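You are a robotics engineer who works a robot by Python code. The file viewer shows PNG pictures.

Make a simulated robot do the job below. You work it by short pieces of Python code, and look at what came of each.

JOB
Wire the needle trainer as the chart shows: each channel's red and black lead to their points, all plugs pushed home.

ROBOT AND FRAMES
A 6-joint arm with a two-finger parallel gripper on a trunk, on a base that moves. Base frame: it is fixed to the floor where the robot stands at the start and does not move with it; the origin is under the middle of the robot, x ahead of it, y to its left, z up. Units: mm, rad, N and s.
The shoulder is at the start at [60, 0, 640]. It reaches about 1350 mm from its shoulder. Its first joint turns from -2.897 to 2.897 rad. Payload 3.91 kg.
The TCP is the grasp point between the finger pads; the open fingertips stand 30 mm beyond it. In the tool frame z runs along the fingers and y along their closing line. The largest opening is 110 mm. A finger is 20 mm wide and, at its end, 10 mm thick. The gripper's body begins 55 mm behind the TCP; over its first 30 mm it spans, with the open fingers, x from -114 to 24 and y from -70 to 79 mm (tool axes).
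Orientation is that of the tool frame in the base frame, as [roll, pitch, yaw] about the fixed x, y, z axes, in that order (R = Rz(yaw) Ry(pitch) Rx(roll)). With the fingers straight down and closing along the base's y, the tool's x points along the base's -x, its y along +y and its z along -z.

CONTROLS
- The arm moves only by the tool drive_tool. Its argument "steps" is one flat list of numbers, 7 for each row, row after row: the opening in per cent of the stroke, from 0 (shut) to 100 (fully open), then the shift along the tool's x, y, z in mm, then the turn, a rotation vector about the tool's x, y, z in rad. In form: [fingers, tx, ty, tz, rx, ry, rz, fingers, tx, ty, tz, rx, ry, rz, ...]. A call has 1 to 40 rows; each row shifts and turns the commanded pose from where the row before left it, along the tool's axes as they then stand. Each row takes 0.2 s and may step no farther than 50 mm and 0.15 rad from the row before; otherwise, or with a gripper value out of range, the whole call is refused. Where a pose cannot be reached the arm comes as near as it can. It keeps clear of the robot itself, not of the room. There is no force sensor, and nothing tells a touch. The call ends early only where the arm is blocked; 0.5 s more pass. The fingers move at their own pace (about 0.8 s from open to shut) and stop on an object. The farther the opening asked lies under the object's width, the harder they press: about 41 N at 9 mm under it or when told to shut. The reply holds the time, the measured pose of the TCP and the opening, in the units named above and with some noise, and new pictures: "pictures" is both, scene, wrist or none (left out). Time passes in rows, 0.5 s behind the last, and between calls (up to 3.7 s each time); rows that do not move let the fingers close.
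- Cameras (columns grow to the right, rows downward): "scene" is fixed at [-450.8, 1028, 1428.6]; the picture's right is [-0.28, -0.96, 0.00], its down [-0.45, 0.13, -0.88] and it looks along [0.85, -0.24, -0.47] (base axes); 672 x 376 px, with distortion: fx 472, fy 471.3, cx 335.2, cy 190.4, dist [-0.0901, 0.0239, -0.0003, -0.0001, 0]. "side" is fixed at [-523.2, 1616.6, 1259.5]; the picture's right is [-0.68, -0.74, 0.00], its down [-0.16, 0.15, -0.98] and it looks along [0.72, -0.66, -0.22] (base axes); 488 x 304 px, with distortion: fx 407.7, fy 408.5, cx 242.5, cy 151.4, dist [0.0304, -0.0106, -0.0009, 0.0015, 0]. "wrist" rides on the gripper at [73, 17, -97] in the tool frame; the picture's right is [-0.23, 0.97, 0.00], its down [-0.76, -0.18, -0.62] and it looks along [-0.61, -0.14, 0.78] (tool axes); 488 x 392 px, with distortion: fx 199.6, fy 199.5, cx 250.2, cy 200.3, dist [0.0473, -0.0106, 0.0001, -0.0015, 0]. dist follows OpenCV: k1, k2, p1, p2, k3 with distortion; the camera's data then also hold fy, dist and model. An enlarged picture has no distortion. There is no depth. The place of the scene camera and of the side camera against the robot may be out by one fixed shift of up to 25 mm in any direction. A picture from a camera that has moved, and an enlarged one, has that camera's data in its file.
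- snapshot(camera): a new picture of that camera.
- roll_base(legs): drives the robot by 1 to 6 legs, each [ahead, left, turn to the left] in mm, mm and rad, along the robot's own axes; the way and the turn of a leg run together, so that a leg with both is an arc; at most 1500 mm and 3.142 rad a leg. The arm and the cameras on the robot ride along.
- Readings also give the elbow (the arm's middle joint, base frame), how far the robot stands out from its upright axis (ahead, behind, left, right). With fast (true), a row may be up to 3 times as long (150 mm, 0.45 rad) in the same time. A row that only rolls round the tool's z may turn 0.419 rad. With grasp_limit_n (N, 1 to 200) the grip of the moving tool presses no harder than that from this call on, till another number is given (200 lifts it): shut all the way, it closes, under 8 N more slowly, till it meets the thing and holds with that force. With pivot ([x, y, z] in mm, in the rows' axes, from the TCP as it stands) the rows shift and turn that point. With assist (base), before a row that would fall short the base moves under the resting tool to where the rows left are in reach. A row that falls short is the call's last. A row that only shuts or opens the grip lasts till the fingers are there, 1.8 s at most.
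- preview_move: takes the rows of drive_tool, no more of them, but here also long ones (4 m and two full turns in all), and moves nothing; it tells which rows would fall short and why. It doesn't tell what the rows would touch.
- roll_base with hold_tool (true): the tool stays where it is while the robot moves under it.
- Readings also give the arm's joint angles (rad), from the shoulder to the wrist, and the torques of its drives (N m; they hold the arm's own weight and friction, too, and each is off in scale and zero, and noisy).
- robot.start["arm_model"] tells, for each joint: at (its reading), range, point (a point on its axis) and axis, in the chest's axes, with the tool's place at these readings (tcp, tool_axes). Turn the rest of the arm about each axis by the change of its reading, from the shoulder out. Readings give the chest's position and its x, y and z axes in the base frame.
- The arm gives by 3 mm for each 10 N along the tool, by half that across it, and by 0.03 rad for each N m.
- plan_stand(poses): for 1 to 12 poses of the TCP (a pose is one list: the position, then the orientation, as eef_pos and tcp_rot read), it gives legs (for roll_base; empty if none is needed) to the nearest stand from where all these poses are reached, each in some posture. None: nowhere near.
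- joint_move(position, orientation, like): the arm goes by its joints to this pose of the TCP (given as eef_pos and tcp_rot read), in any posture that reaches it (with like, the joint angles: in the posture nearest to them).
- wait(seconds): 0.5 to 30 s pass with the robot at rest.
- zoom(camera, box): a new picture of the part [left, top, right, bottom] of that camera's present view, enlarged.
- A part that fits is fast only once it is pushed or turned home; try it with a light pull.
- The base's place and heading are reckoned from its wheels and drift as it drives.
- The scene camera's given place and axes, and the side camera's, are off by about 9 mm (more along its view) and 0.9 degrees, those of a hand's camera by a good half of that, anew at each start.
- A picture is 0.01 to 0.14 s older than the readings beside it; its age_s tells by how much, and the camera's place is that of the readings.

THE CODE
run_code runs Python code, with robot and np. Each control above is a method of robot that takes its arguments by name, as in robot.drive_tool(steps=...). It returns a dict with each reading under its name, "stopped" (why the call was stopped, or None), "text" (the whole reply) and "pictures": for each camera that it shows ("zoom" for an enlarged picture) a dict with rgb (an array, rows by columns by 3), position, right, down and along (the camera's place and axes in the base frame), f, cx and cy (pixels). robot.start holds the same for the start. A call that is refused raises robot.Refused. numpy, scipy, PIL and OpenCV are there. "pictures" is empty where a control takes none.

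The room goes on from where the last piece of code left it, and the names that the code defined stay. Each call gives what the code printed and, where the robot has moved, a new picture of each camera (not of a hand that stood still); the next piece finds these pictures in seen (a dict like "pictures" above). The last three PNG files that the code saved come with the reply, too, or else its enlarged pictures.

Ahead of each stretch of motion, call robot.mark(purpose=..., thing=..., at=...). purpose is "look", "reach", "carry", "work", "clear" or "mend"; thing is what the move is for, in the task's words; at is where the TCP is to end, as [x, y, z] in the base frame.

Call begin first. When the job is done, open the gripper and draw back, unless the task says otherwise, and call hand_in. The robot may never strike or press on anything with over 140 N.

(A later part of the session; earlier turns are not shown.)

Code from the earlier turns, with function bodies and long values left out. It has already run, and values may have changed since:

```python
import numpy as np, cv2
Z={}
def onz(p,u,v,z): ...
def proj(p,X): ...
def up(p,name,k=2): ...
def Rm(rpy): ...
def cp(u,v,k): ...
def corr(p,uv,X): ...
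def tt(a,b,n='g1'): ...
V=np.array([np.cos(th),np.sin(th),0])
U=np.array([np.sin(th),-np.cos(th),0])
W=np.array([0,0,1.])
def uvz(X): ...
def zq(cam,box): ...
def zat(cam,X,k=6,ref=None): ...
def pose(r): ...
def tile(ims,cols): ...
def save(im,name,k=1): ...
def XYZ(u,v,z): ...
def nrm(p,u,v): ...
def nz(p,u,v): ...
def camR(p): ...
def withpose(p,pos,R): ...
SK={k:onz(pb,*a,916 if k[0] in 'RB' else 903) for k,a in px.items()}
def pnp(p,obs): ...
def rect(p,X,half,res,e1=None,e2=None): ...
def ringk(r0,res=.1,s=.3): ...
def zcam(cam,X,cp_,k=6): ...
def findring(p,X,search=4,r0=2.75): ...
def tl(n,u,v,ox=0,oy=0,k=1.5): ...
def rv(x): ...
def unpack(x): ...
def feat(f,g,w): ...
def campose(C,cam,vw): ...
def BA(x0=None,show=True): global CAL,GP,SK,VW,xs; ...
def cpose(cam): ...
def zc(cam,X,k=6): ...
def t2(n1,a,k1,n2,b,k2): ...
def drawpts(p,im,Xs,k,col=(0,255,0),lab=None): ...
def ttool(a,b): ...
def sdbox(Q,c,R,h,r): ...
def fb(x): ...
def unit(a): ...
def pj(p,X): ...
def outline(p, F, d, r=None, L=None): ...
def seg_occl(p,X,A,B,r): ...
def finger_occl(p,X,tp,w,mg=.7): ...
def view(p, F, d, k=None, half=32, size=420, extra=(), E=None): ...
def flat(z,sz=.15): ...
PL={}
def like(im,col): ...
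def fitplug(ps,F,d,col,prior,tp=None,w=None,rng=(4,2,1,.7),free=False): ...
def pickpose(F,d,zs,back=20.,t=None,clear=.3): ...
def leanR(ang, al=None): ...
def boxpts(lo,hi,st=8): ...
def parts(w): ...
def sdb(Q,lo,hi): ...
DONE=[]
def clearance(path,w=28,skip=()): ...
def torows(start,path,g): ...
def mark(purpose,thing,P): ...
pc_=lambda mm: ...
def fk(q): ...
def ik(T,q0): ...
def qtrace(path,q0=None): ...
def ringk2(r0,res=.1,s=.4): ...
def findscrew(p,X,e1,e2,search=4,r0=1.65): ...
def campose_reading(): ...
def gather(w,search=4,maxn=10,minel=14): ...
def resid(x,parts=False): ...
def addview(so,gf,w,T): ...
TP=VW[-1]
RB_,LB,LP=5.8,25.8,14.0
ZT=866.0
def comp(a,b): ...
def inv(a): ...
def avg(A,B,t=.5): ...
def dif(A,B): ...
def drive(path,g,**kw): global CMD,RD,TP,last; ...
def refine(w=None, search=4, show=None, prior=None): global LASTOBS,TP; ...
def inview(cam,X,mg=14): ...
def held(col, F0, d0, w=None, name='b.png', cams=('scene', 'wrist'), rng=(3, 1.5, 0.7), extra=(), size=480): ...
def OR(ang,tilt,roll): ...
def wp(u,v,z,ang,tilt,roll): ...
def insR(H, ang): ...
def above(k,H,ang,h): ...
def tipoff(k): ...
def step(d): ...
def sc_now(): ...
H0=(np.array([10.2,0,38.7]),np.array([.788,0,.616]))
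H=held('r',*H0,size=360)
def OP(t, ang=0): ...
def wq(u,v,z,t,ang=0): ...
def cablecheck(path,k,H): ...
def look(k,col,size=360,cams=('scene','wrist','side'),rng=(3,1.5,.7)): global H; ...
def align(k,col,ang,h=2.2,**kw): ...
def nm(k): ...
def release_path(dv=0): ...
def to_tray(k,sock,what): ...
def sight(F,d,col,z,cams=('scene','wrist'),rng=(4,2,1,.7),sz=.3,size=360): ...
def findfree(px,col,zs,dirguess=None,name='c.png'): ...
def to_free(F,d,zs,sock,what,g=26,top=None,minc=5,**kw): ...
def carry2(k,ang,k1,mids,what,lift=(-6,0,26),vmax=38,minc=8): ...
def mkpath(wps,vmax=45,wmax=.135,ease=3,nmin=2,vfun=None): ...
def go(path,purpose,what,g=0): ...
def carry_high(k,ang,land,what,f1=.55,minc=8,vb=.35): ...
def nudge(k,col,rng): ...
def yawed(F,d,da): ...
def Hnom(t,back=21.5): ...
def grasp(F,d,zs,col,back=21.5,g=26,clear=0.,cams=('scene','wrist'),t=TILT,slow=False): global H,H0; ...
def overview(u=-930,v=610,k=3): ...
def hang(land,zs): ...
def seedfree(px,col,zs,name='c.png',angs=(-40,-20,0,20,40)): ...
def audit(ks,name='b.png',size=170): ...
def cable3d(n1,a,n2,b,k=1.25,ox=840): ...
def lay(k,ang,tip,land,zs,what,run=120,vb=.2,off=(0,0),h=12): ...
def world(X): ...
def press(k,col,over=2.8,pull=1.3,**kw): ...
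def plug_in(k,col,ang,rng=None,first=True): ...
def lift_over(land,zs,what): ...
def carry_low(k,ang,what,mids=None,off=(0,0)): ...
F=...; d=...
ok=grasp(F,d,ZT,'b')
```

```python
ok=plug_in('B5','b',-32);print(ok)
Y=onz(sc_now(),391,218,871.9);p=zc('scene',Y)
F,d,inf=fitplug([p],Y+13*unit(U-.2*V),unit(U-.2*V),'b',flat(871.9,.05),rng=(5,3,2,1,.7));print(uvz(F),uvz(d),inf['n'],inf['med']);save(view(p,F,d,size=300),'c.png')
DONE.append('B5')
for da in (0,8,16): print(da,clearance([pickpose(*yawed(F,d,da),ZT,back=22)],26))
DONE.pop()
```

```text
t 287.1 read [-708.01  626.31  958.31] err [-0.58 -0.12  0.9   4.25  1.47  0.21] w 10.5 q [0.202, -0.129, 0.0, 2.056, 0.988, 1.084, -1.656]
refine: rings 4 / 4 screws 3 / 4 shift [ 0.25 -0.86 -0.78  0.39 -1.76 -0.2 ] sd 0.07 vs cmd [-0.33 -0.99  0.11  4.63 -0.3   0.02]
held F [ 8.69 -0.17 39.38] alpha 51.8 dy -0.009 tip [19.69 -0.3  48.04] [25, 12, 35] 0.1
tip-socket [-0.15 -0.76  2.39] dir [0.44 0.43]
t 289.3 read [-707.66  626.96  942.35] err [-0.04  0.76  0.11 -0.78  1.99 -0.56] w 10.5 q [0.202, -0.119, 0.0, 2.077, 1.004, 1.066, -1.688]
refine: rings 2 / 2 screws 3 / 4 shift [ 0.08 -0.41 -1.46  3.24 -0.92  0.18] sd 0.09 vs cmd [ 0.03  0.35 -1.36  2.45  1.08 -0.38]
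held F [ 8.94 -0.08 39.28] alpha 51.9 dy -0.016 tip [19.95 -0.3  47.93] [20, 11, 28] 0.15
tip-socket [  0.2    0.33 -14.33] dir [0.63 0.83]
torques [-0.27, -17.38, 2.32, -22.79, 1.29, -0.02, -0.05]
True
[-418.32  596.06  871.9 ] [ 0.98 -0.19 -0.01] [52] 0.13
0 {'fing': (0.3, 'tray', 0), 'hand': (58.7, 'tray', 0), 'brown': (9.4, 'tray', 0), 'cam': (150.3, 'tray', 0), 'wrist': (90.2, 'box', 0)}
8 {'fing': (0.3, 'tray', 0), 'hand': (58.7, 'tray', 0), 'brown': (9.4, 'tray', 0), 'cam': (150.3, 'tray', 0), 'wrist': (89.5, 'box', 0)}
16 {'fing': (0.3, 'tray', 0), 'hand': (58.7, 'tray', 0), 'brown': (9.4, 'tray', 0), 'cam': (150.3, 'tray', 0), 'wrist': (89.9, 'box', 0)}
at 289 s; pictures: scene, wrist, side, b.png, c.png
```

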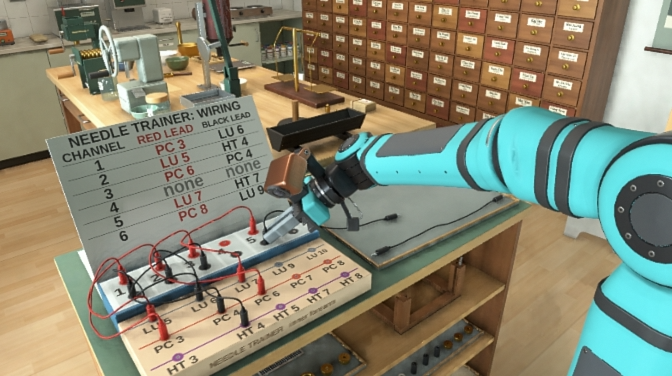

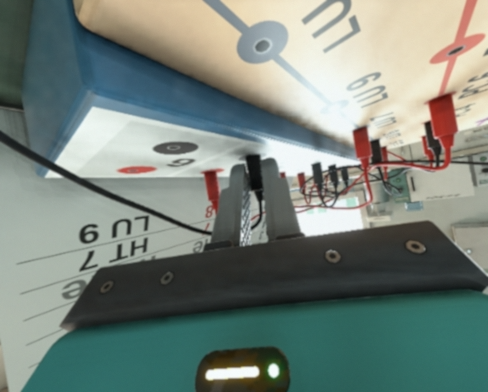

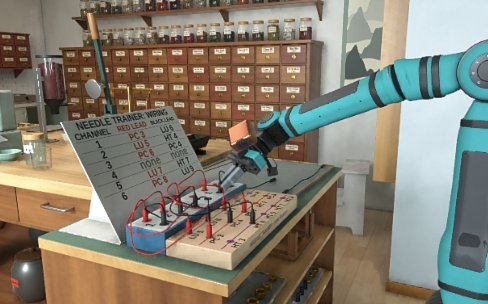

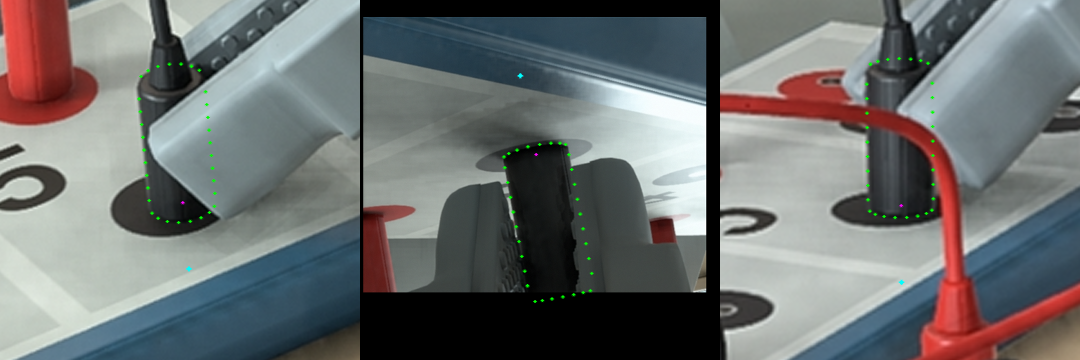

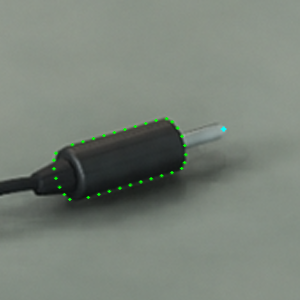

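```python
to_free(F,d,ZT,'B5','free plug of the channel 5 black lead',top=1010)
F,d=sight(F,d,'b',871.9,rng=(4,2.5,1.5,.7))
```

```text
16 {'fing': (24.3, 'tray', 11), 'hand': (82.7, 'tray', 11), 'brown': (28.4, 'box', 11), 'cam': (168.4, 'arm', 0), 'wrist': (108.6, 'box', 11)} {'fing': (0.3, 'tray', 0), 'hand': (58.7, 'tray', 0), 'brown': (9.4, 'tray', 0), 'cam': (150.3, 'tray', 0), 'wrist': (90.2, 'box', 0)}
q min [ 0.17 -0.14  0.    1.75 -0.69  1.08 -1.68] max [ 0.26  0.02  0.    2.07  1.    1.41 -1.33] step [0.02 0.02 0.   0.07 0.17 0.06 0.06]
t 293.7 read [-452.59  603.31  922.36] err [-2.25  1.16  2.26 -4.17  4.68 -0.81] w 25.4 q [0.164, 0.01, 0.0, 1.913, -0.688, 1.307, -1.337]
refine: rings 0 / 0 screws 0 / 0 shift [0. 0. 0. 0. 0. 0.] sd 1.2 vs cmd [-2.25  1.16  2.26 -4.17  4.68 -0.81]
plug [-417.89  597.1   871.46] [ 0.98 -0.2   0.01] [43, 48] 0.19
at 294 s; pictures: scene, wrist, side, a.png
```

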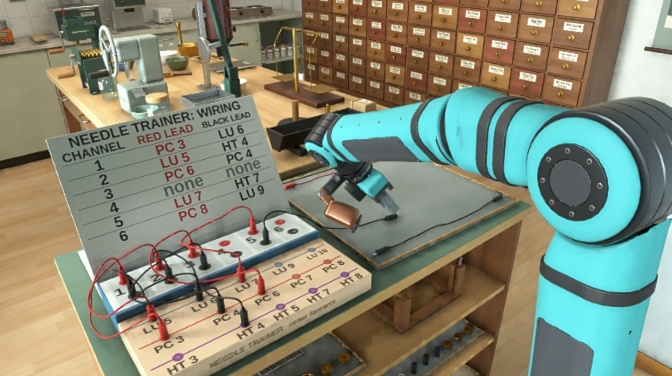

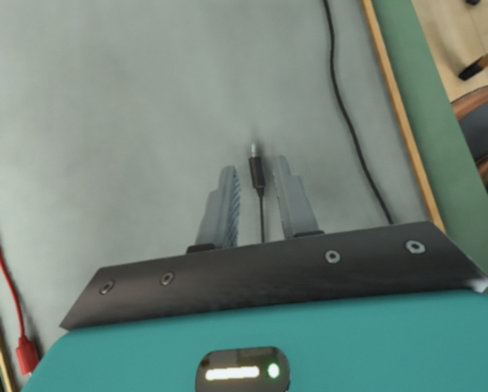

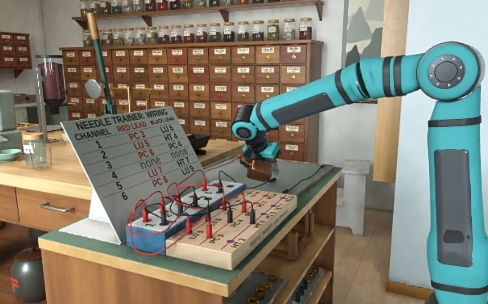

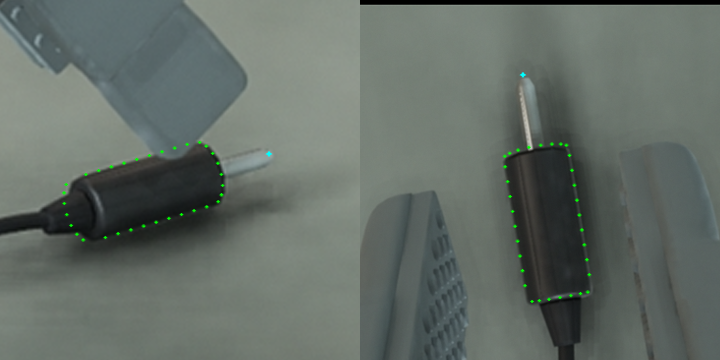

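```python
ok=grasp(F,d,ZT,'b',back=21.5,clear=-.2,cams=('wrist','scene'))
if ok:
    carry2('HT7',-12,'B5',[(-545,615,1060,-16,-8),(-705,645,1210,15,-4),(-815,615,1165,38,-8),(-825,520,1080,49,-10),(-742,478,1010,51,-12)],'black lead plug to HT 7',lift=(-8,2,28));look('HT7','b',rng=(3,2,1.2,.7));overview(-770,590,2.8)
```

```text
t 295.4 read [-449.05  602.63  895.71] err [ 0.3  -0.81  0.12 -1.46 -3.96 -2.39] w 10.6 q [0.168, 0.028, 0.0, 1.948, -0.705, 1.271, -1.293]
refine: rings 0 / 0 screws 0 / 0 shift [0. 0. 0. 0. 0. 0.] sd 1.2 vs cmd [ 0.3  -0.81  0.12 -1.46 -3.96 -2.39]
held F [10.03  0.15 37.22] alpha 53.1 dy -0.004 tip [21.23  0.09 45.62] [12, 8] 0.17
axis over corner 6.6 back 20.2
26 {'fing': (30.4, 'arm', 23), 'hand': (71.7, 'arm', 23), 'brown': (44.3, 'box', 0), 'cam': (53.8, 'arm', 23), 'wrist': (99.7, 'arm', 23)}
q min [-0.04 -0.32  0.    1.29 -0.7   1.29 -1.9 ] max [ 0.29  0.04  0.    2.2   0.92  1.81 -1.3 ] step [0.08 0.06 0.   0.12 0.12 0.09 0.08]
span 255
t 301.9 read [-711.85  477.44  950.95] err [ 2.68  0.07 -1.56 -2.72 -2.63  4.7 ] w 10.6 q [0.293, -0.281, 0.0, 2.201, 0.911, 1.429, -1.904]
refine: rings 6 / 6 screws 4 / 4 shift [ 0.67 -1.29 -0.87  2.03 -2.77  0.31] sd 0.07 vs cmd [ 3.35 -1.22 -2.43 -0.7  -5.41  5.  ]
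held F [ 9.45  0.08 38.11] alpha 51.9 dy 0.002 tip [20.47  0.11 46.75] [30, 12, 27] 0.09
tip-socket [ 2.51 -1.11  9.34] dir [ 0.16 -0.14]
at 302 s; pictures: scene, wrist, side, b.png, c.png
```

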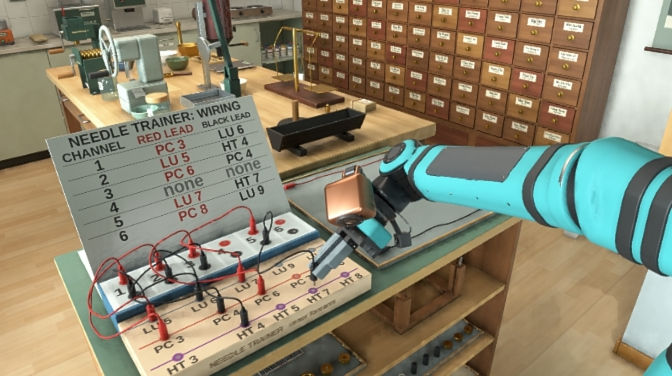

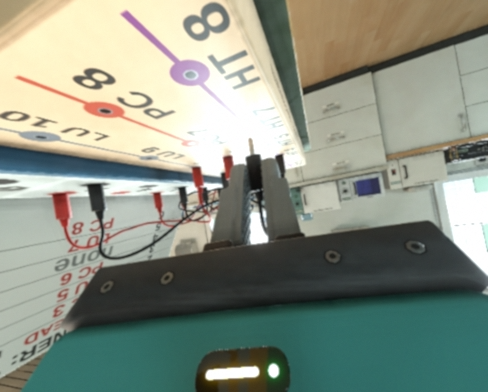

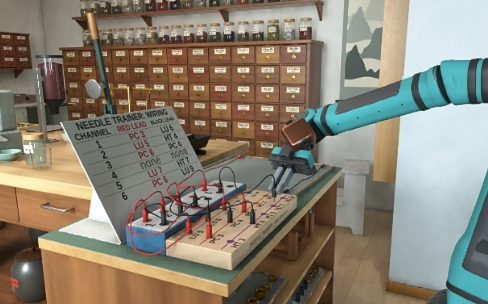

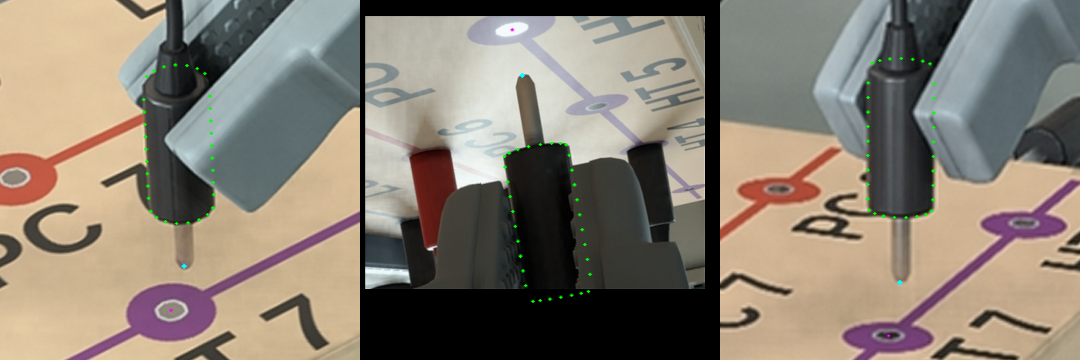

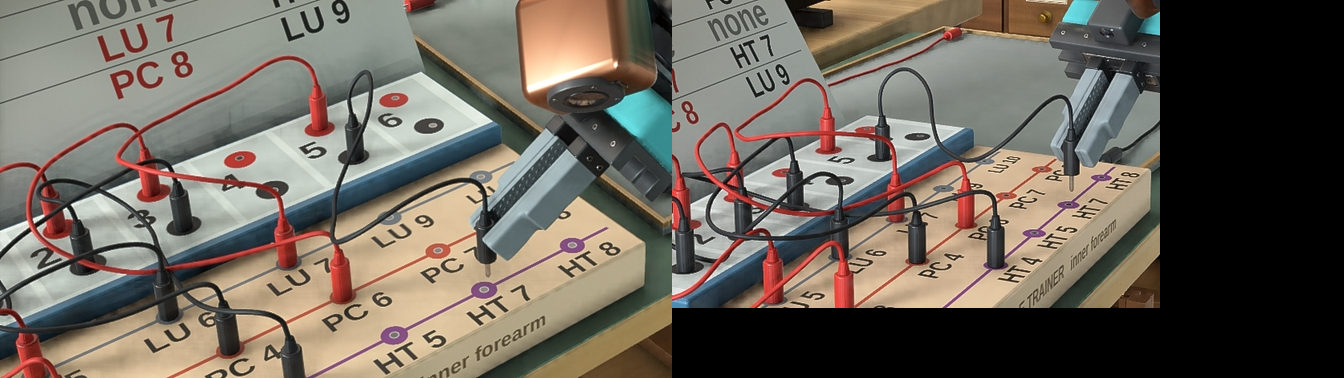

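```python
ok=plug_in('HT7','b',-12);print(ok)
if ok:
    to_tray('b5','HT7','black lead for channel 6');F,d=sight(*PL['b5'],'b',871.9,rng=(2.5,1.5,1,.7))
    Y=XYZ(-750,570,935);Z['h1']=zc('scene',Y,4);Z['h2']=zc('side',Y,6);save(tile([Z['h1']['rgb'],Z['h2']['rgb']],2),'c.png',1.25)
```

```text
t 302.6 read [-714.55  476.7   943.1 ] err [-0.96 -0.34  0.24  0.45  6.29  5.36] w 10.6 q [0.29, -0.278, 0.0, 2.215, 0.922, 1.419, -1.92]
refine: rings 5 / 5 screws 4 / 4 shift [ 1.05 -0.27 -0.28  1.65 -2.24 -0.2 ] sd 0.07 vs cmd [ 0.09 -0.61 -0.05  2.1   4.05  5.17]
held F [ 9.52  0.09 38.  ] alpha 52.5 dy -0.001 tip [20.63  0.07 46.51] [29, 12, 29] 0.06
tip-socket [ 0.18 -0.65  2.28] dir [0.46 0.16]
t 304.9 read [-713.92  477.28  927.47] err [-0.25  0.2  -0.16 -1.03 -1.24 -1.25] w 10.6 q [0.286, -0.269, 0.0, 2.238, 0.923, 1.393, -1.943]
refine: rings 2 / 2 screws 4 / 4 shift [ 0.25 -0.04 -1.04  2.74 -1.2  -0.65] sd 0.12 vs cmd [ 0.    0.16 -1.19  1.71 -2.44 -1.9 ]
held F [ 9.69  0.12 38.  ] alpha 52.4 dy -0.006 tip [20.79  0.03 46.54] [30, 12, 27] 0.13
tip-socket [  0.2    0.31 -14.28] dir [0.53 0.57]
torques [-1.77, -9.81, 2.13, -22.61, 2.37, 1.08, -0.09]
True
26 {'fing': (24.3, 'tray', 21), 'hand': (82.7, 'tray', 21), 'brown': (33.4, 'tray', 21), 'cam': (138.8, 'arm', 0), 'wrist': (120.7, 'tray', 21)}
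q min [ 0.3  -0.29  0.    1.91  0.57  1.41 -1.94] max [ 0.54 -0.06  0.    2.23  0.92  1.63  0.97] step [0.02 0.02 0.   0.05 0.02 0.04 0.17]
t 311.3 read [-521.14  515.66  920.76] err [-0.57  0.41  0.67  0.12  4.12 -1.77] w 25.7 q [0.543, -0.068, 0.0, 2.0, 0.578, 1.564, 0.97]
refine: rings 1 / 1 screws 8 / 8 shift [-0.1  -0.19  0.55  0.82  0.49  0.24] sd 0.22 vs cmd [-0.67  0.21  1.22  0.94  4.61 -1.53]
plug [-552.53  517.42  871.55] [-1.    0.06  0.01] [49, 52] 0.18
at 311 s; pictures: scene, wrist, side, b.png, a.png, c.png
```

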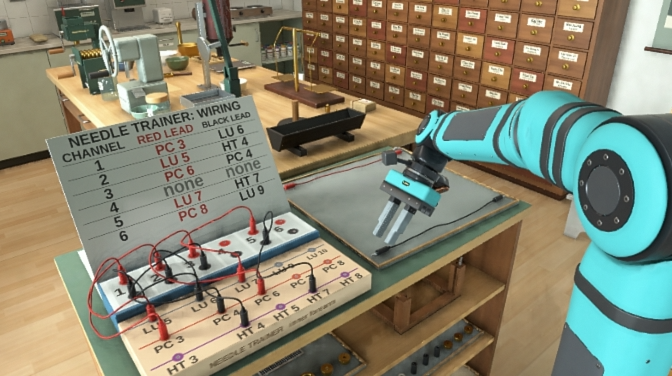

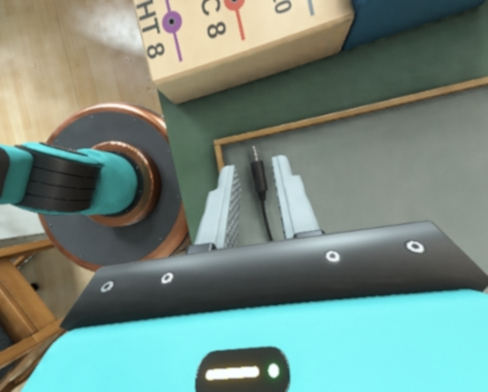

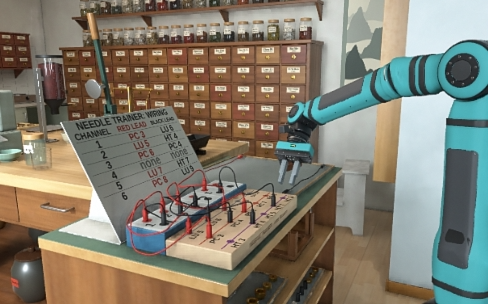

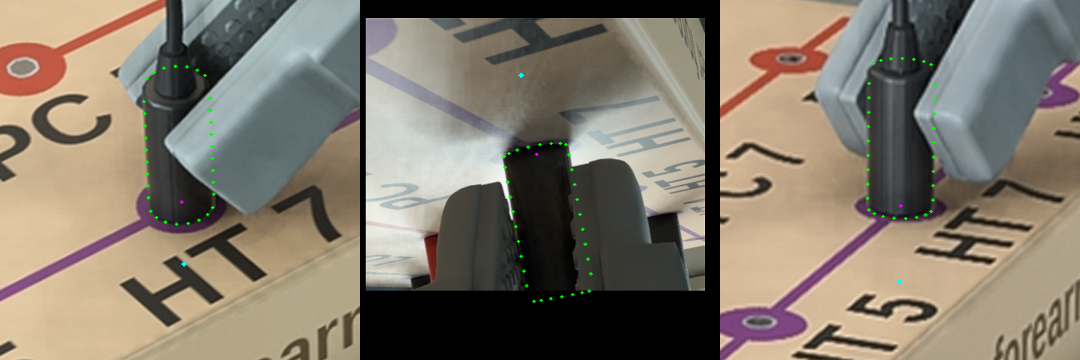

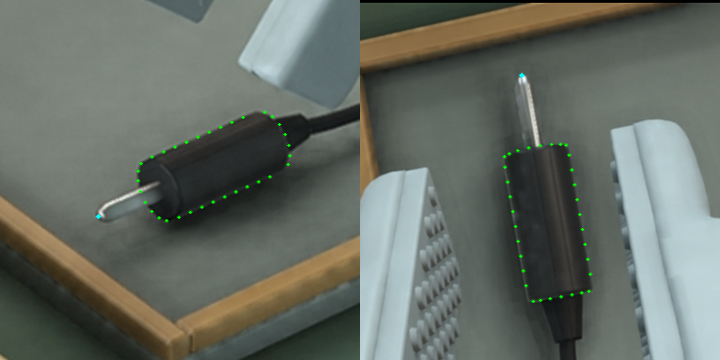

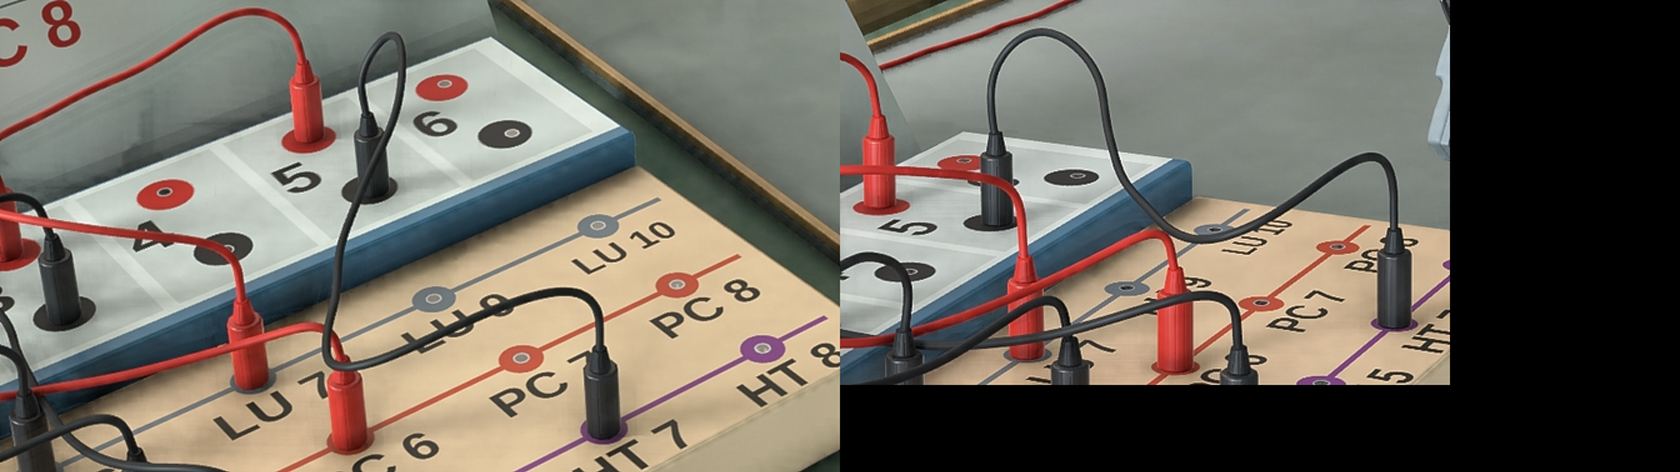

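```python
cable3d('h1',[(366,70),(390,36),(402,60),(397,110),(380,145),(355,200),(338,255),(329,320),(332,360),(380,360),(450,328),(520,298),(570,291)],'h2',[(993,110),(996,70),(1015,42),(1045,32),(1075,45),(1100,85),(1112,140),(1135,195),(1170,228),(1210,238),(1260,222),(1310,185),(1350,160),(1380,160),(1393,190)])
print(uvz(SK['LU9']),uvz(SK['B6']),uvz(SK['R6']),uvz(SK['PC8']))
```

```text
(366, 70) [array([-727.,  641.,  962.]), array([-749.,  602.,  987.])]
(390, 36) [array([-717.,  640.,  973.]), array([-720.,  634.,  977.])]
(402, 60) [array([-704.,  654.,  952.]), array([-730.,  610.,  981.])]
(397, 110) [array([-744.,  592.,  974.])]
(380, 145) [array([-757.,  582.,  969.])]
(355, 200) [array([-776.,  570.,  960.])]
(338, 255) [array([-792.,  557.,  952.])]
(329, 320) [array([-808.,  536.,  944.])]
(332, 360) [array([-820.,  515.,  946.])]
(380, 360) [array([-814.,  493.,  956.]), array([-824.,  475.,  971.]), array([-830.,  465.,  980.])]
(450, 328) [array([-780.,  506.,  945.]), array([-791.,  488.,  961.]), array([-799.,  475.,  971.])]
(520, 298) [array([-743.,  521.,  932.]), array([-756.,  501.,  949.]), array([-765.,  486.,  961.])]
(570, 291) [array([-747.,  484.,  956.])]
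[-740.8   582.15  895.8 ] [-665.07  639.16  909.85] [-664.33  689.16  909.9 ] [-666.51  531.06  895.72]
at 311 s; pictures: none, as the robot has not moved
```

```python
def carry_low(k,ang,what,mids=None,lastwp=(10,0,16),zs=(985,1000)):
    u,v,z=uvz(TP[0]);pre=above(k,(H[0],H0[1]),ang,12);u1,v1,z1=uvz(pre[0])
    wps=[TP,wp(u,v-.04*(v-v1),z+32,-5,38,174),wp(*mids[0],zs[0],-8+ang*.3,42,118),wp(*mids[1],zs[1],-5+ang*.75,48,50),wp(u1+lastwp[0],v1+lastwp[1],z1+lastwp[2],ang,51,6),pre]
    path=mkpath(wps,vmax=30,wmax=.143)
    c=clearance(path[2:],11);c2=clearance([above(k,H,ang,-14)],22);print(len(path),c,c2);Q=qtrace(path)
    tipc=min(min(v.min() for v in world(np.array([P+R@(H[0]+LP*H[1])])).values()) for P,R in path[2:]);print('tip clearance',tipc)
    assert min(x[0] for x in c.values())>10 and Q[:,5].max()<1.97 and Q[:,5].min()>.45 and min(x[0] for x in c2.values())>3 and tipc>7
    mark('carry',what,pre[0]);drive(path,0)
ok=grasp(F,d,ZT,'b',back=21.8,clear=-.4)
if ok:
    carry_low('LU9',-22,'black lead plug to LU 9',mids=[(-545,535),(-615,560)],lastwp=(32,-6,10),zs=(980,988));look('LU9','b',rng=(3,2,1.2,.7));overview(-640,580,2.2)
```

```text
t 313.2 read [-519.23  515.56  896.26] err [ 0.97  0.1   0.86 -6.59 -2.42  0.61] w 10.2 q [0.545, -0.052, 0.0, 2.032, 0.571, 1.525, 0.946]
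refine: rings 0 / 0 screws 8 / 8 shift [ 0.42  0.2  -0.62  1.78  0.13 -1.13] sd 0.36 vs cmd [ 1.39  0.3   0.24 -4.8  -2.28 -0.52]
held F [11.34  0.21 39.75] alpha 48.5 dy -0.002 tip [21.83  0.18 49.02] [31, 16] 0.12
axis over corner 5.5 back 22.8
25 {'fing': (22.2, 'box', 22), 'hand': (60.2, 'box', 22), 'brown': (52.3, 'tray', 0), 'cam': (50.4, 'arm', 22), 'wrist': (101.4, 'arm', 22)} {'fing': (4.0, 'box', 0), 'hand': (39.0, 'box', 0), 'brown': (95.0, 'HT7', 0), 'cam': (33.7, 'arm', 0), 'wrist': (83.0, 'arm', 0)}
q min [ 0.22 -0.17  0.    1.95  0.57  1.23 -1.77] max [ 0.55 -0.05  0.    2.1   0.97  1.57  0.94] step [0.03 0.01 0.   0.02 0.02 0.03 0.14]
tip clearance 12.025226888591192
t 318.7 read [-720.75  571.39  955.36] err [-2.6  -1.82  0.15 -0.73  2.74 -0.4 ] w 10.3 q [0.218, -0.178, 0.0, 2.107, 0.974, 1.232, -1.77]
refine: rings 6 / 6 screws 4 / 4 shift [ 0.87 -0.75 -0.35  1.   -1.33 -0.07] sd 0.05 vs cmd [-1.72 -2.57 -0.2   0.27  1.41 -0.48]
held F [11.69 -0.2  39.47] alpha 51.6 dy -0.01 tip [22.66 -0.34 48.16] [26, 16, 28] 0.17
tip-socket [-1.27 -2.17 11.73] dir [-0.24  0.69]
at 319 s; pictures: scene, wrist, side, b.png, c.png
```

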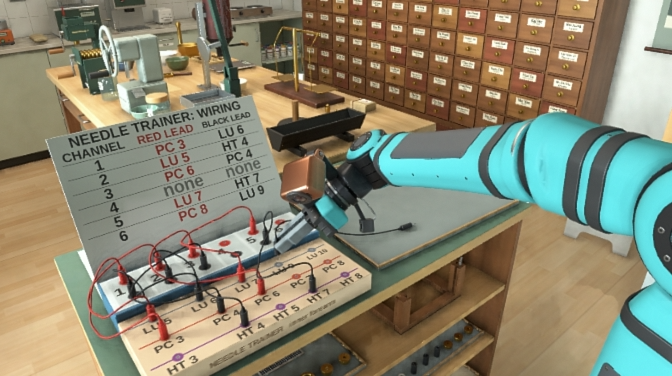

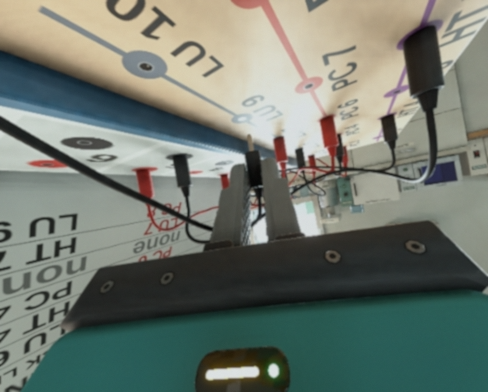

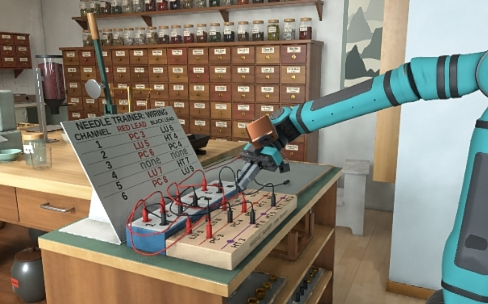

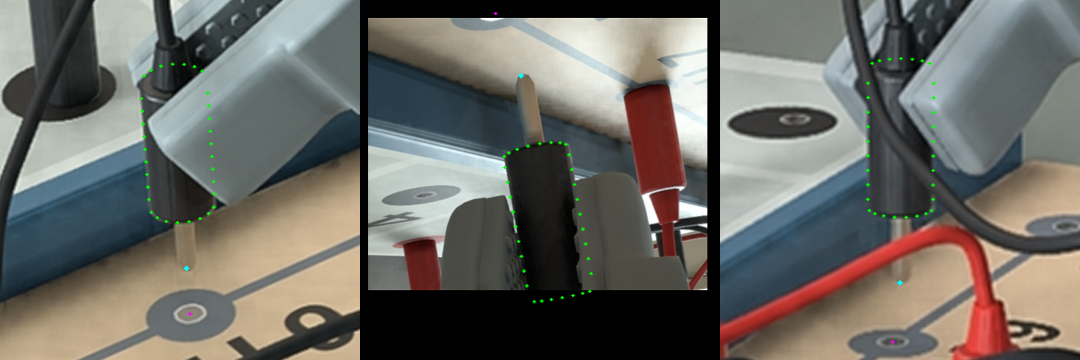

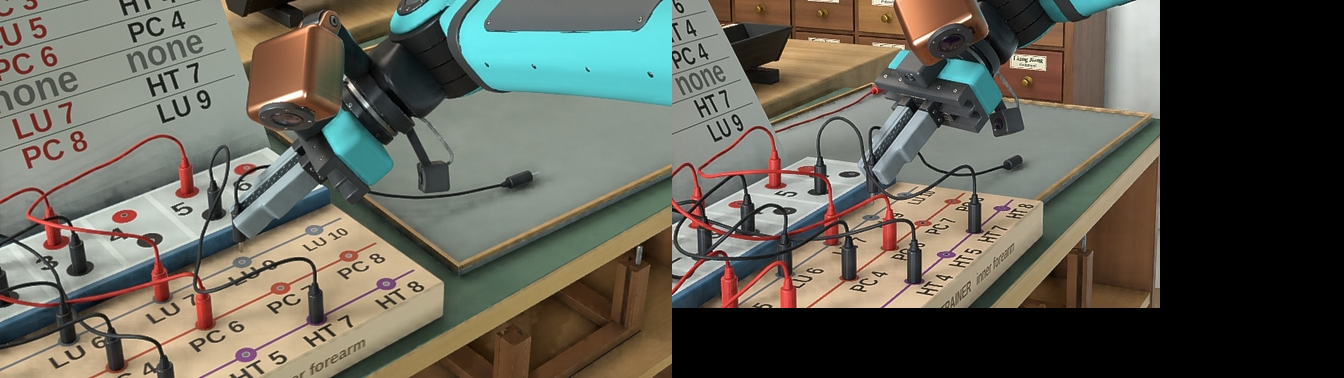

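```python
ok=plug_in('LU9','b',-22);print(ok)
Y=onz(sc_now(),406,227,871.9);p=zc('scene',Y)
F,d,inf=fitplug([p],Y+13*unit(U-.1*V),unit(U-.1*V),'b',flat(871.9,.05),rng=(5,3,2,1,.7));print(uvz(F),uvz(d),inf['n'],inf['med']);save(view(p,F,d,size=300),'c.png')
DONE.append('LU9')
for da in (0,8): print(da,clearance([pickpose(*yawed(F,d,da),ZT,back=22)],26))
DONE.pop()
```

```text
t 319.5 read [-719.5   574.41  946.65] err [-0.69  1.01  0.97  4.8   0.44 -1.94] w 10.3 q [0.216, -0.168, 0.0, 2.112, 0.969, 1.222, -1.775]
refine: rings 5 / 5 screws 4 / 4 shift [ 0.52 -0.83 -0.76  1.14 -1.43  1.91] sd 0.05 vs cmd [-0.17  0.18  0.21  5.94 -0.99 -0.03]
held F [11.89 -0.31 39.28] alpha 52.4 dy -0.017 tip [22.97 -0.54 47.83] [28, 16, 23] 0.19
tip-socket [0.37 0.48 2.4 ] dir [0.91 0.42]
t 321.9 read [-719.92  573.73  930.22] err [-0.57  0.63 -0.36 -4.19 -1.27 -1.97] w 10.3 q [0.216, -0.157, 0.0, 2.135, 0.977, 1.204, -1.803]
refine: rings 2 / 2 screws 4 / 4 shift [ 1.02 -0.08 -0.84  2.93 -2.07 -0.78] sd 0.1 vs cmd [ 0.45  0.55 -1.2  -1.26 -3.34 -2.75]
held F [11.86 -0.02 39.43] alpha 51.8 dy -0.003 tip [22.86 -0.07 48.09] [27, 16, 28] 0.13
tip-socket [  0.2    0.21 -14.26] dir [ 0.29 -0.17]
torques [-0.72, -15.0, 2.59, -23.08, 1.47, 0.09, 0.09]
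True
[-422.83  548.52  871.9 ] [ 0.99 -0.13 -0.01] [52] 0.08
0 {'fing': (0.3, 'tray', 0), 'hand': (58.7, 'tray', 0), 'brown': (9.4, 'tray', 0), 'cam': (150.3, 'tray', 0), 'wrist': (92.6, 'box', 0)}
8 {'fing': (0.3, 'tray', 0), 'hand': (58.7, 'tray', 0), 'brown': (9.4, 'tray', 0), 'cam': (150.3, 'tray', 0), 'wrist': (96.7, 'tray', 0)}
at 322 s; pictures: scene, wrist, side, b.png, c.png
```

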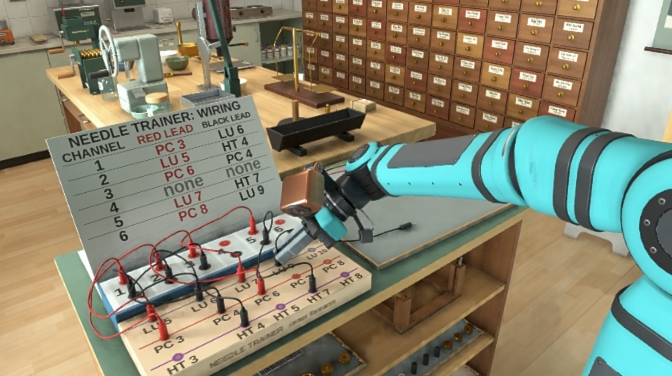

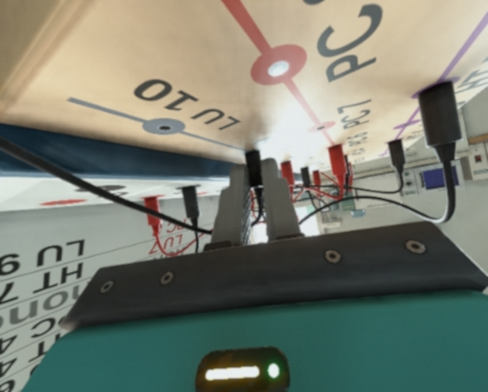

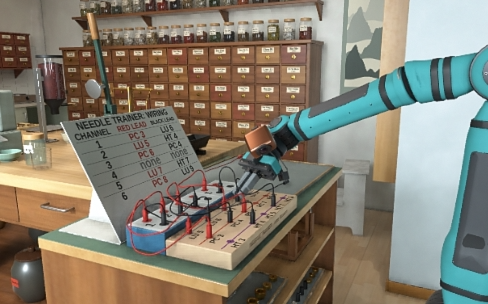

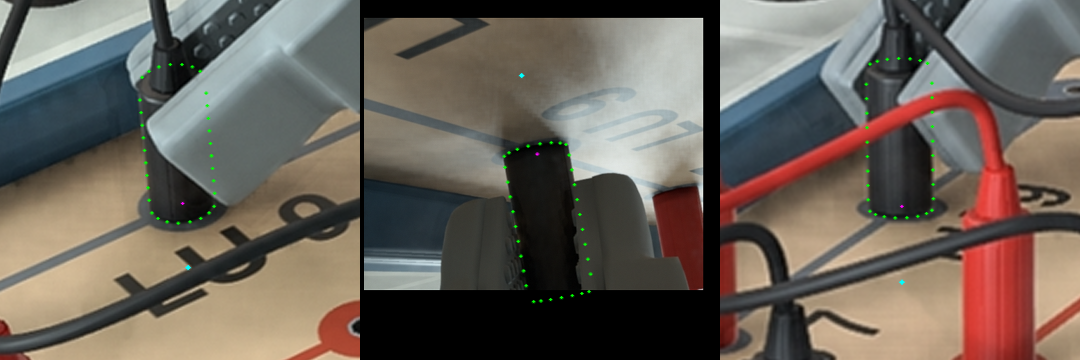

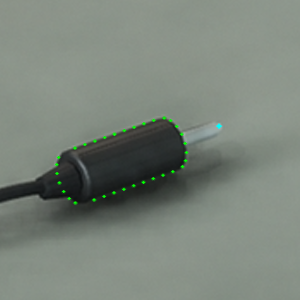

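```python
def release_path(dv=0):
    l=-TP[1][:,2].copy();l[2]=0;l=unit(l)
    return [step([0,0,-.8])]*2,(TP[0]+30*l+27*W+dv*V,TP[1])
to_free(F,d,ZT,'LU9','free plug of the channel 6 black lead',top=1005)
F,d=sight(F,d,'b',871.9,rng=(4,2.5,1.5,.7))
```

```text
16 {'fing': (24.3, 'tray', 11), 'hand': (82.7, 'tray', 11), 'brown': (33.4, 'tray', 11), 'cam': (165.1, 'tray', 0), 'wrist': (110.6, 'box', 11)} {'fing': (0.3, 'tray', 0), 'hand': (58.7, 'tray', 0), 'brown': (9.4, 'tray', 0), 'cam': (150.3, 'tray', 0), 'wrist': (92.6, 'box', 0)}
q min [ 0.18 -0.18  0.    1.84 -0.7   1.22 -1.8 ] max [ 0.3  -0.08  0.    2.13  0.97  1.39 -1.38] step [0.03 0.01 0.   0.08 0.16 0.05 0.06]
t 326.2 read [-456.62  555.16  920.76] err [-1.47  2.48  0.66  0.74  5.46  4.17] w 26.3 q [0.175, -0.082, 0.0, 2.012, -0.698, 1.251, -1.386]
refine: rings 0 / 0 screws 0 / 0 shift [0. 0. 0. 0. 0. 0.] sd 1.2 vs cmd [-1.47  2.48  0.66  0.74  5.46  4.17]
plug [-422.96  548.84  871.82] [ 0.99 -0.15  0.  ] [42, 52] 0.16
at 326 s; pictures: scene, wrist, side, a.png
```

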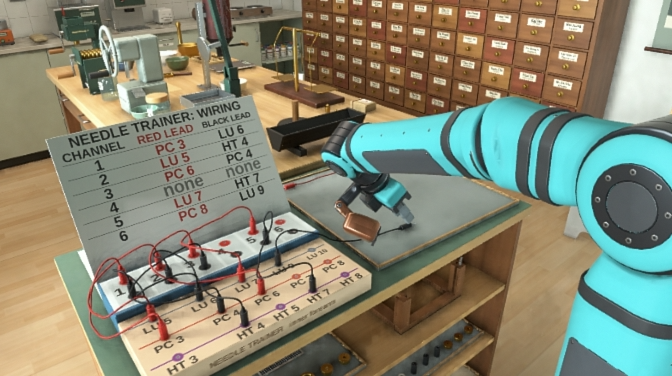

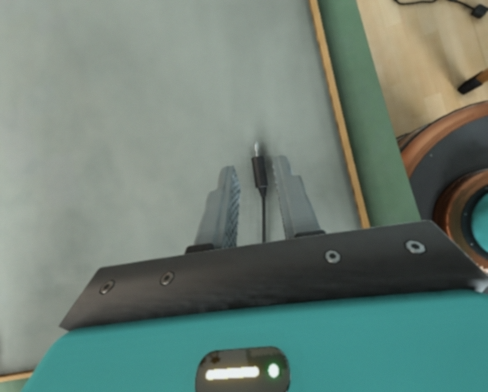

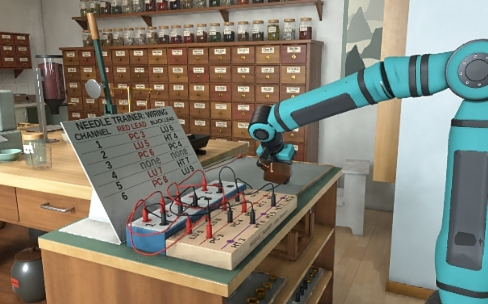

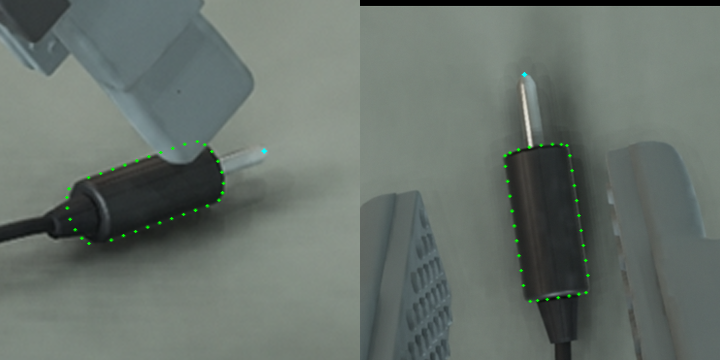

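```python
ok=grasp(F,d,ZT,'b',back=21.8,clear=-.2,cams=('wrist','scene'))
if ok:
    carry2('B6',-8,'LU9',[(-555,565,1060,-16,-6),(-715,585,1200,15,-4),(-815,600,1160,38,-8),(-785,638,1100,49,-8),(-668,638,1045,51,-8)],'black lead plug to channel 6 black socket',lift=(-8,1,28));look('B6','b',rng=(3,2,1.2,.7));overview(-730,610,2.8)
```

```text
t 328.0 read [-454.42  553.5   895.26] err [ 0.58 -0.14 -0.34 -7.18 -2.94 -2.96] w 10.2 q [0.176, -0.063, 0.0, 2.044, -0.714, 1.236, -1.335]
refine: rings 0 / 0 screws 0 / 0 shift [0. 0. 0. 0. 0. 0.] sd 1.2 vs cmd [ 0.58 -0.14 -0.34 -7.18 -2.94 -2.96]
held F [ 9.9  -0.02 38.07] alpha 49.4 dy -0.0 tip [20.53 -0.03 47.18] [12, 3] 0.06
axis over corner 5.9 back 20.7
25 {'fing': (30.7, 'box', 22), 'hand': (80.7, 'box', 22), 'brown': (54.3, 'arm', 0), 'cam': (87.5, 'tray', 22), 'wrist': (130.5, 'box', 0)}
q min [-0.04 -0.12  0.    1.42 -0.71  1.25 -1.95] max [ 0.33  0.03  0.    2.03  0.89  1.78 -1.34] step [0.06 0.03 0.   0.07 0.14 0.09 0.1 ]
span 259
t 333.6 read [-640.62  633.97  967.59] err [ 0.78 -1.84  0.5   6.01  0.26 -2.26] w 10.2 q [0.328, 0.019, 0.0, 1.888, 0.888, 1.506, -1.958]
refine: rings 4 / 4 screws 4 / 4 shift [ 0.49 -0.58 -1.07  0.96 -0.29  1.79] sd 0.13 vs cmd [ 1.27 -2.41 -0.57  6.97 -0.03 -0.47]
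held F [ 9.9   0.04 38.64] alpha 52.7 dy -0.005 tip [21.04 -0.04 47.12] [34, 13, 26] 0.11
tip-socket [ 1.01 -2.03 11.1 ] dir [0.77 0.59]
at 334 s; pictures: scene, wrist, side, b.png, c.png
```

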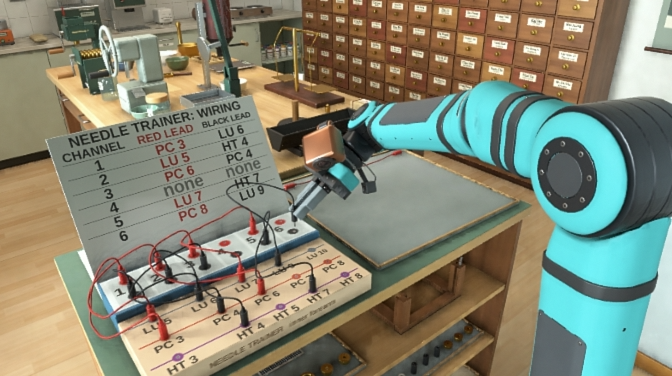

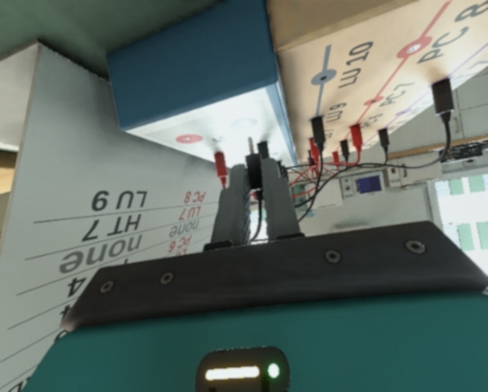

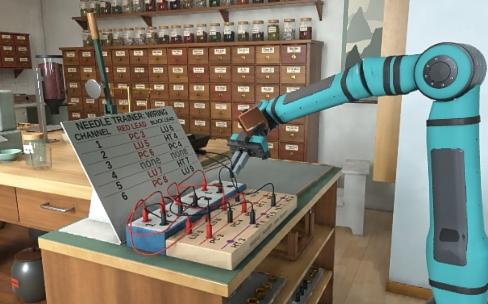

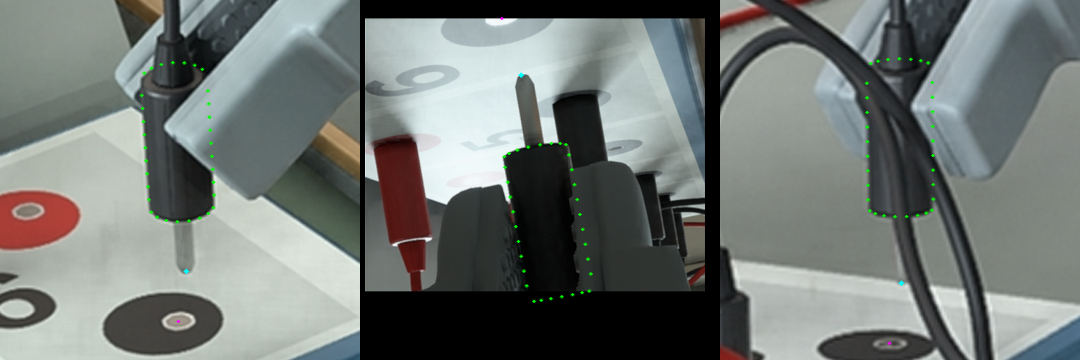

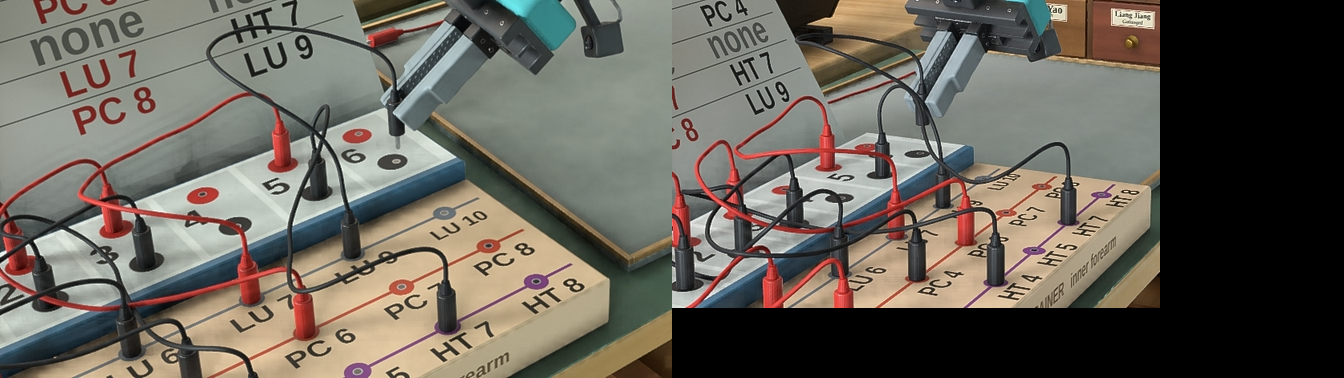

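```python
ok=plug_in('B6','b',-8);print(ok)
if ok:
    to_tray('r1','B6','red lead for channel 6');F,d=sight(*PL['r1'],'r',871.9)
    Y=XYZ(-710,650,960);Z['h1']=zc('scene',Y,4);Z['h2']=zc('side',Y,6);save(tile([Z['h1']['rgb'],Z['h2']['rgb']],2),'c.png',1.25)
```

```text
t 334.4 read [-641.85  635.96  959.17] err [-1.33  0.05  1.84 -2.    5.75 -0.7 ] w 10.2 q [0.328, 0.031, 0.0, 1.895, 0.902, 1.51, -1.965]
refine: rings 3 / 3 screws 4 / 4 shift [ 1.    0.02 -1.1   2.22 -0.1  -1.43] sd 0.11 vs cmd [-0.33  0.07  0.73  0.22  5.65 -2.13]
held F [ 9.97 -0.02 38.55] alpha 52.9 dy -0.009 tip [21.14 -0.14 47.  ] [33, 14, 27] 0.11
tip-socket [-0.41  0.22  3.07] dir [-0.12  0.18]
t 336.7 read [-640.97  636.04  941.34] err [-0.53  0.28 -0.75 -0.66 -0.8  -0.63] w 10.2 q [0.33, 0.038, 0.0, 1.918, 0.902, 1.489, -1.991]
refine: rings 2 / 2 screws 4 / 4 shift [ 0.7  -0.12 -0.51  1.94  0.97  0.56] sd 0.13 vs cmd [ 0.17  0.16 -1.26  1.28  0.17 -0.07]
held F [ 9.74  0.09 38.92] alpha 51.2 dy -0.007 tip [20.65  0.   47.7 ] [27, 13, 22] 0.1
tip-socket [ -0.71   0.2  -14.19] dir [-1.87  0.39]
torques [0.19, -25.63, 2.14, -22.38, 1.46, 0.41, 0.0]
True
26 {'fing': (24.3, 'tray', 21), 'hand': (82.7, 'tray', 21), 'brown': (33.4, 'tray', 21), 'cam': (85.0, 'chart', 19), 'wrist': (120.7, 'tray', 21)}
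q min [ 0.34  0.01  0.    1.26  0.63  1.5  -1.99] max [0.45 0.5  0.   1.91 0.9  1.63 1.22] step [0.02 0.07 0.   0.07 0.03 0.03 0.17]
t 343.7 read [-499.52  873.88  920.23] err [-2.34  0.98  0.14 -3.25 -1.11  3.4 ] w 25.6 q [0.346, 0.487, 0.0, 1.267, 0.627, 1.602, 1.22]
refine: rings 0 / 0 screws 4 / 4 shift [-0.11  0.24  0.01  0.04 -0.05 -0.08] sd 0.61 vs cmd [-2.45  1.22  0.15 -3.21 -1.16  3.33]
plug [-529.98  876.33  872.15] [-1.    0.06 -0.  ] [50, 51] 0.07
at 344 s; pictures: scene, wrist, side, b.png, a.png, c.png
```

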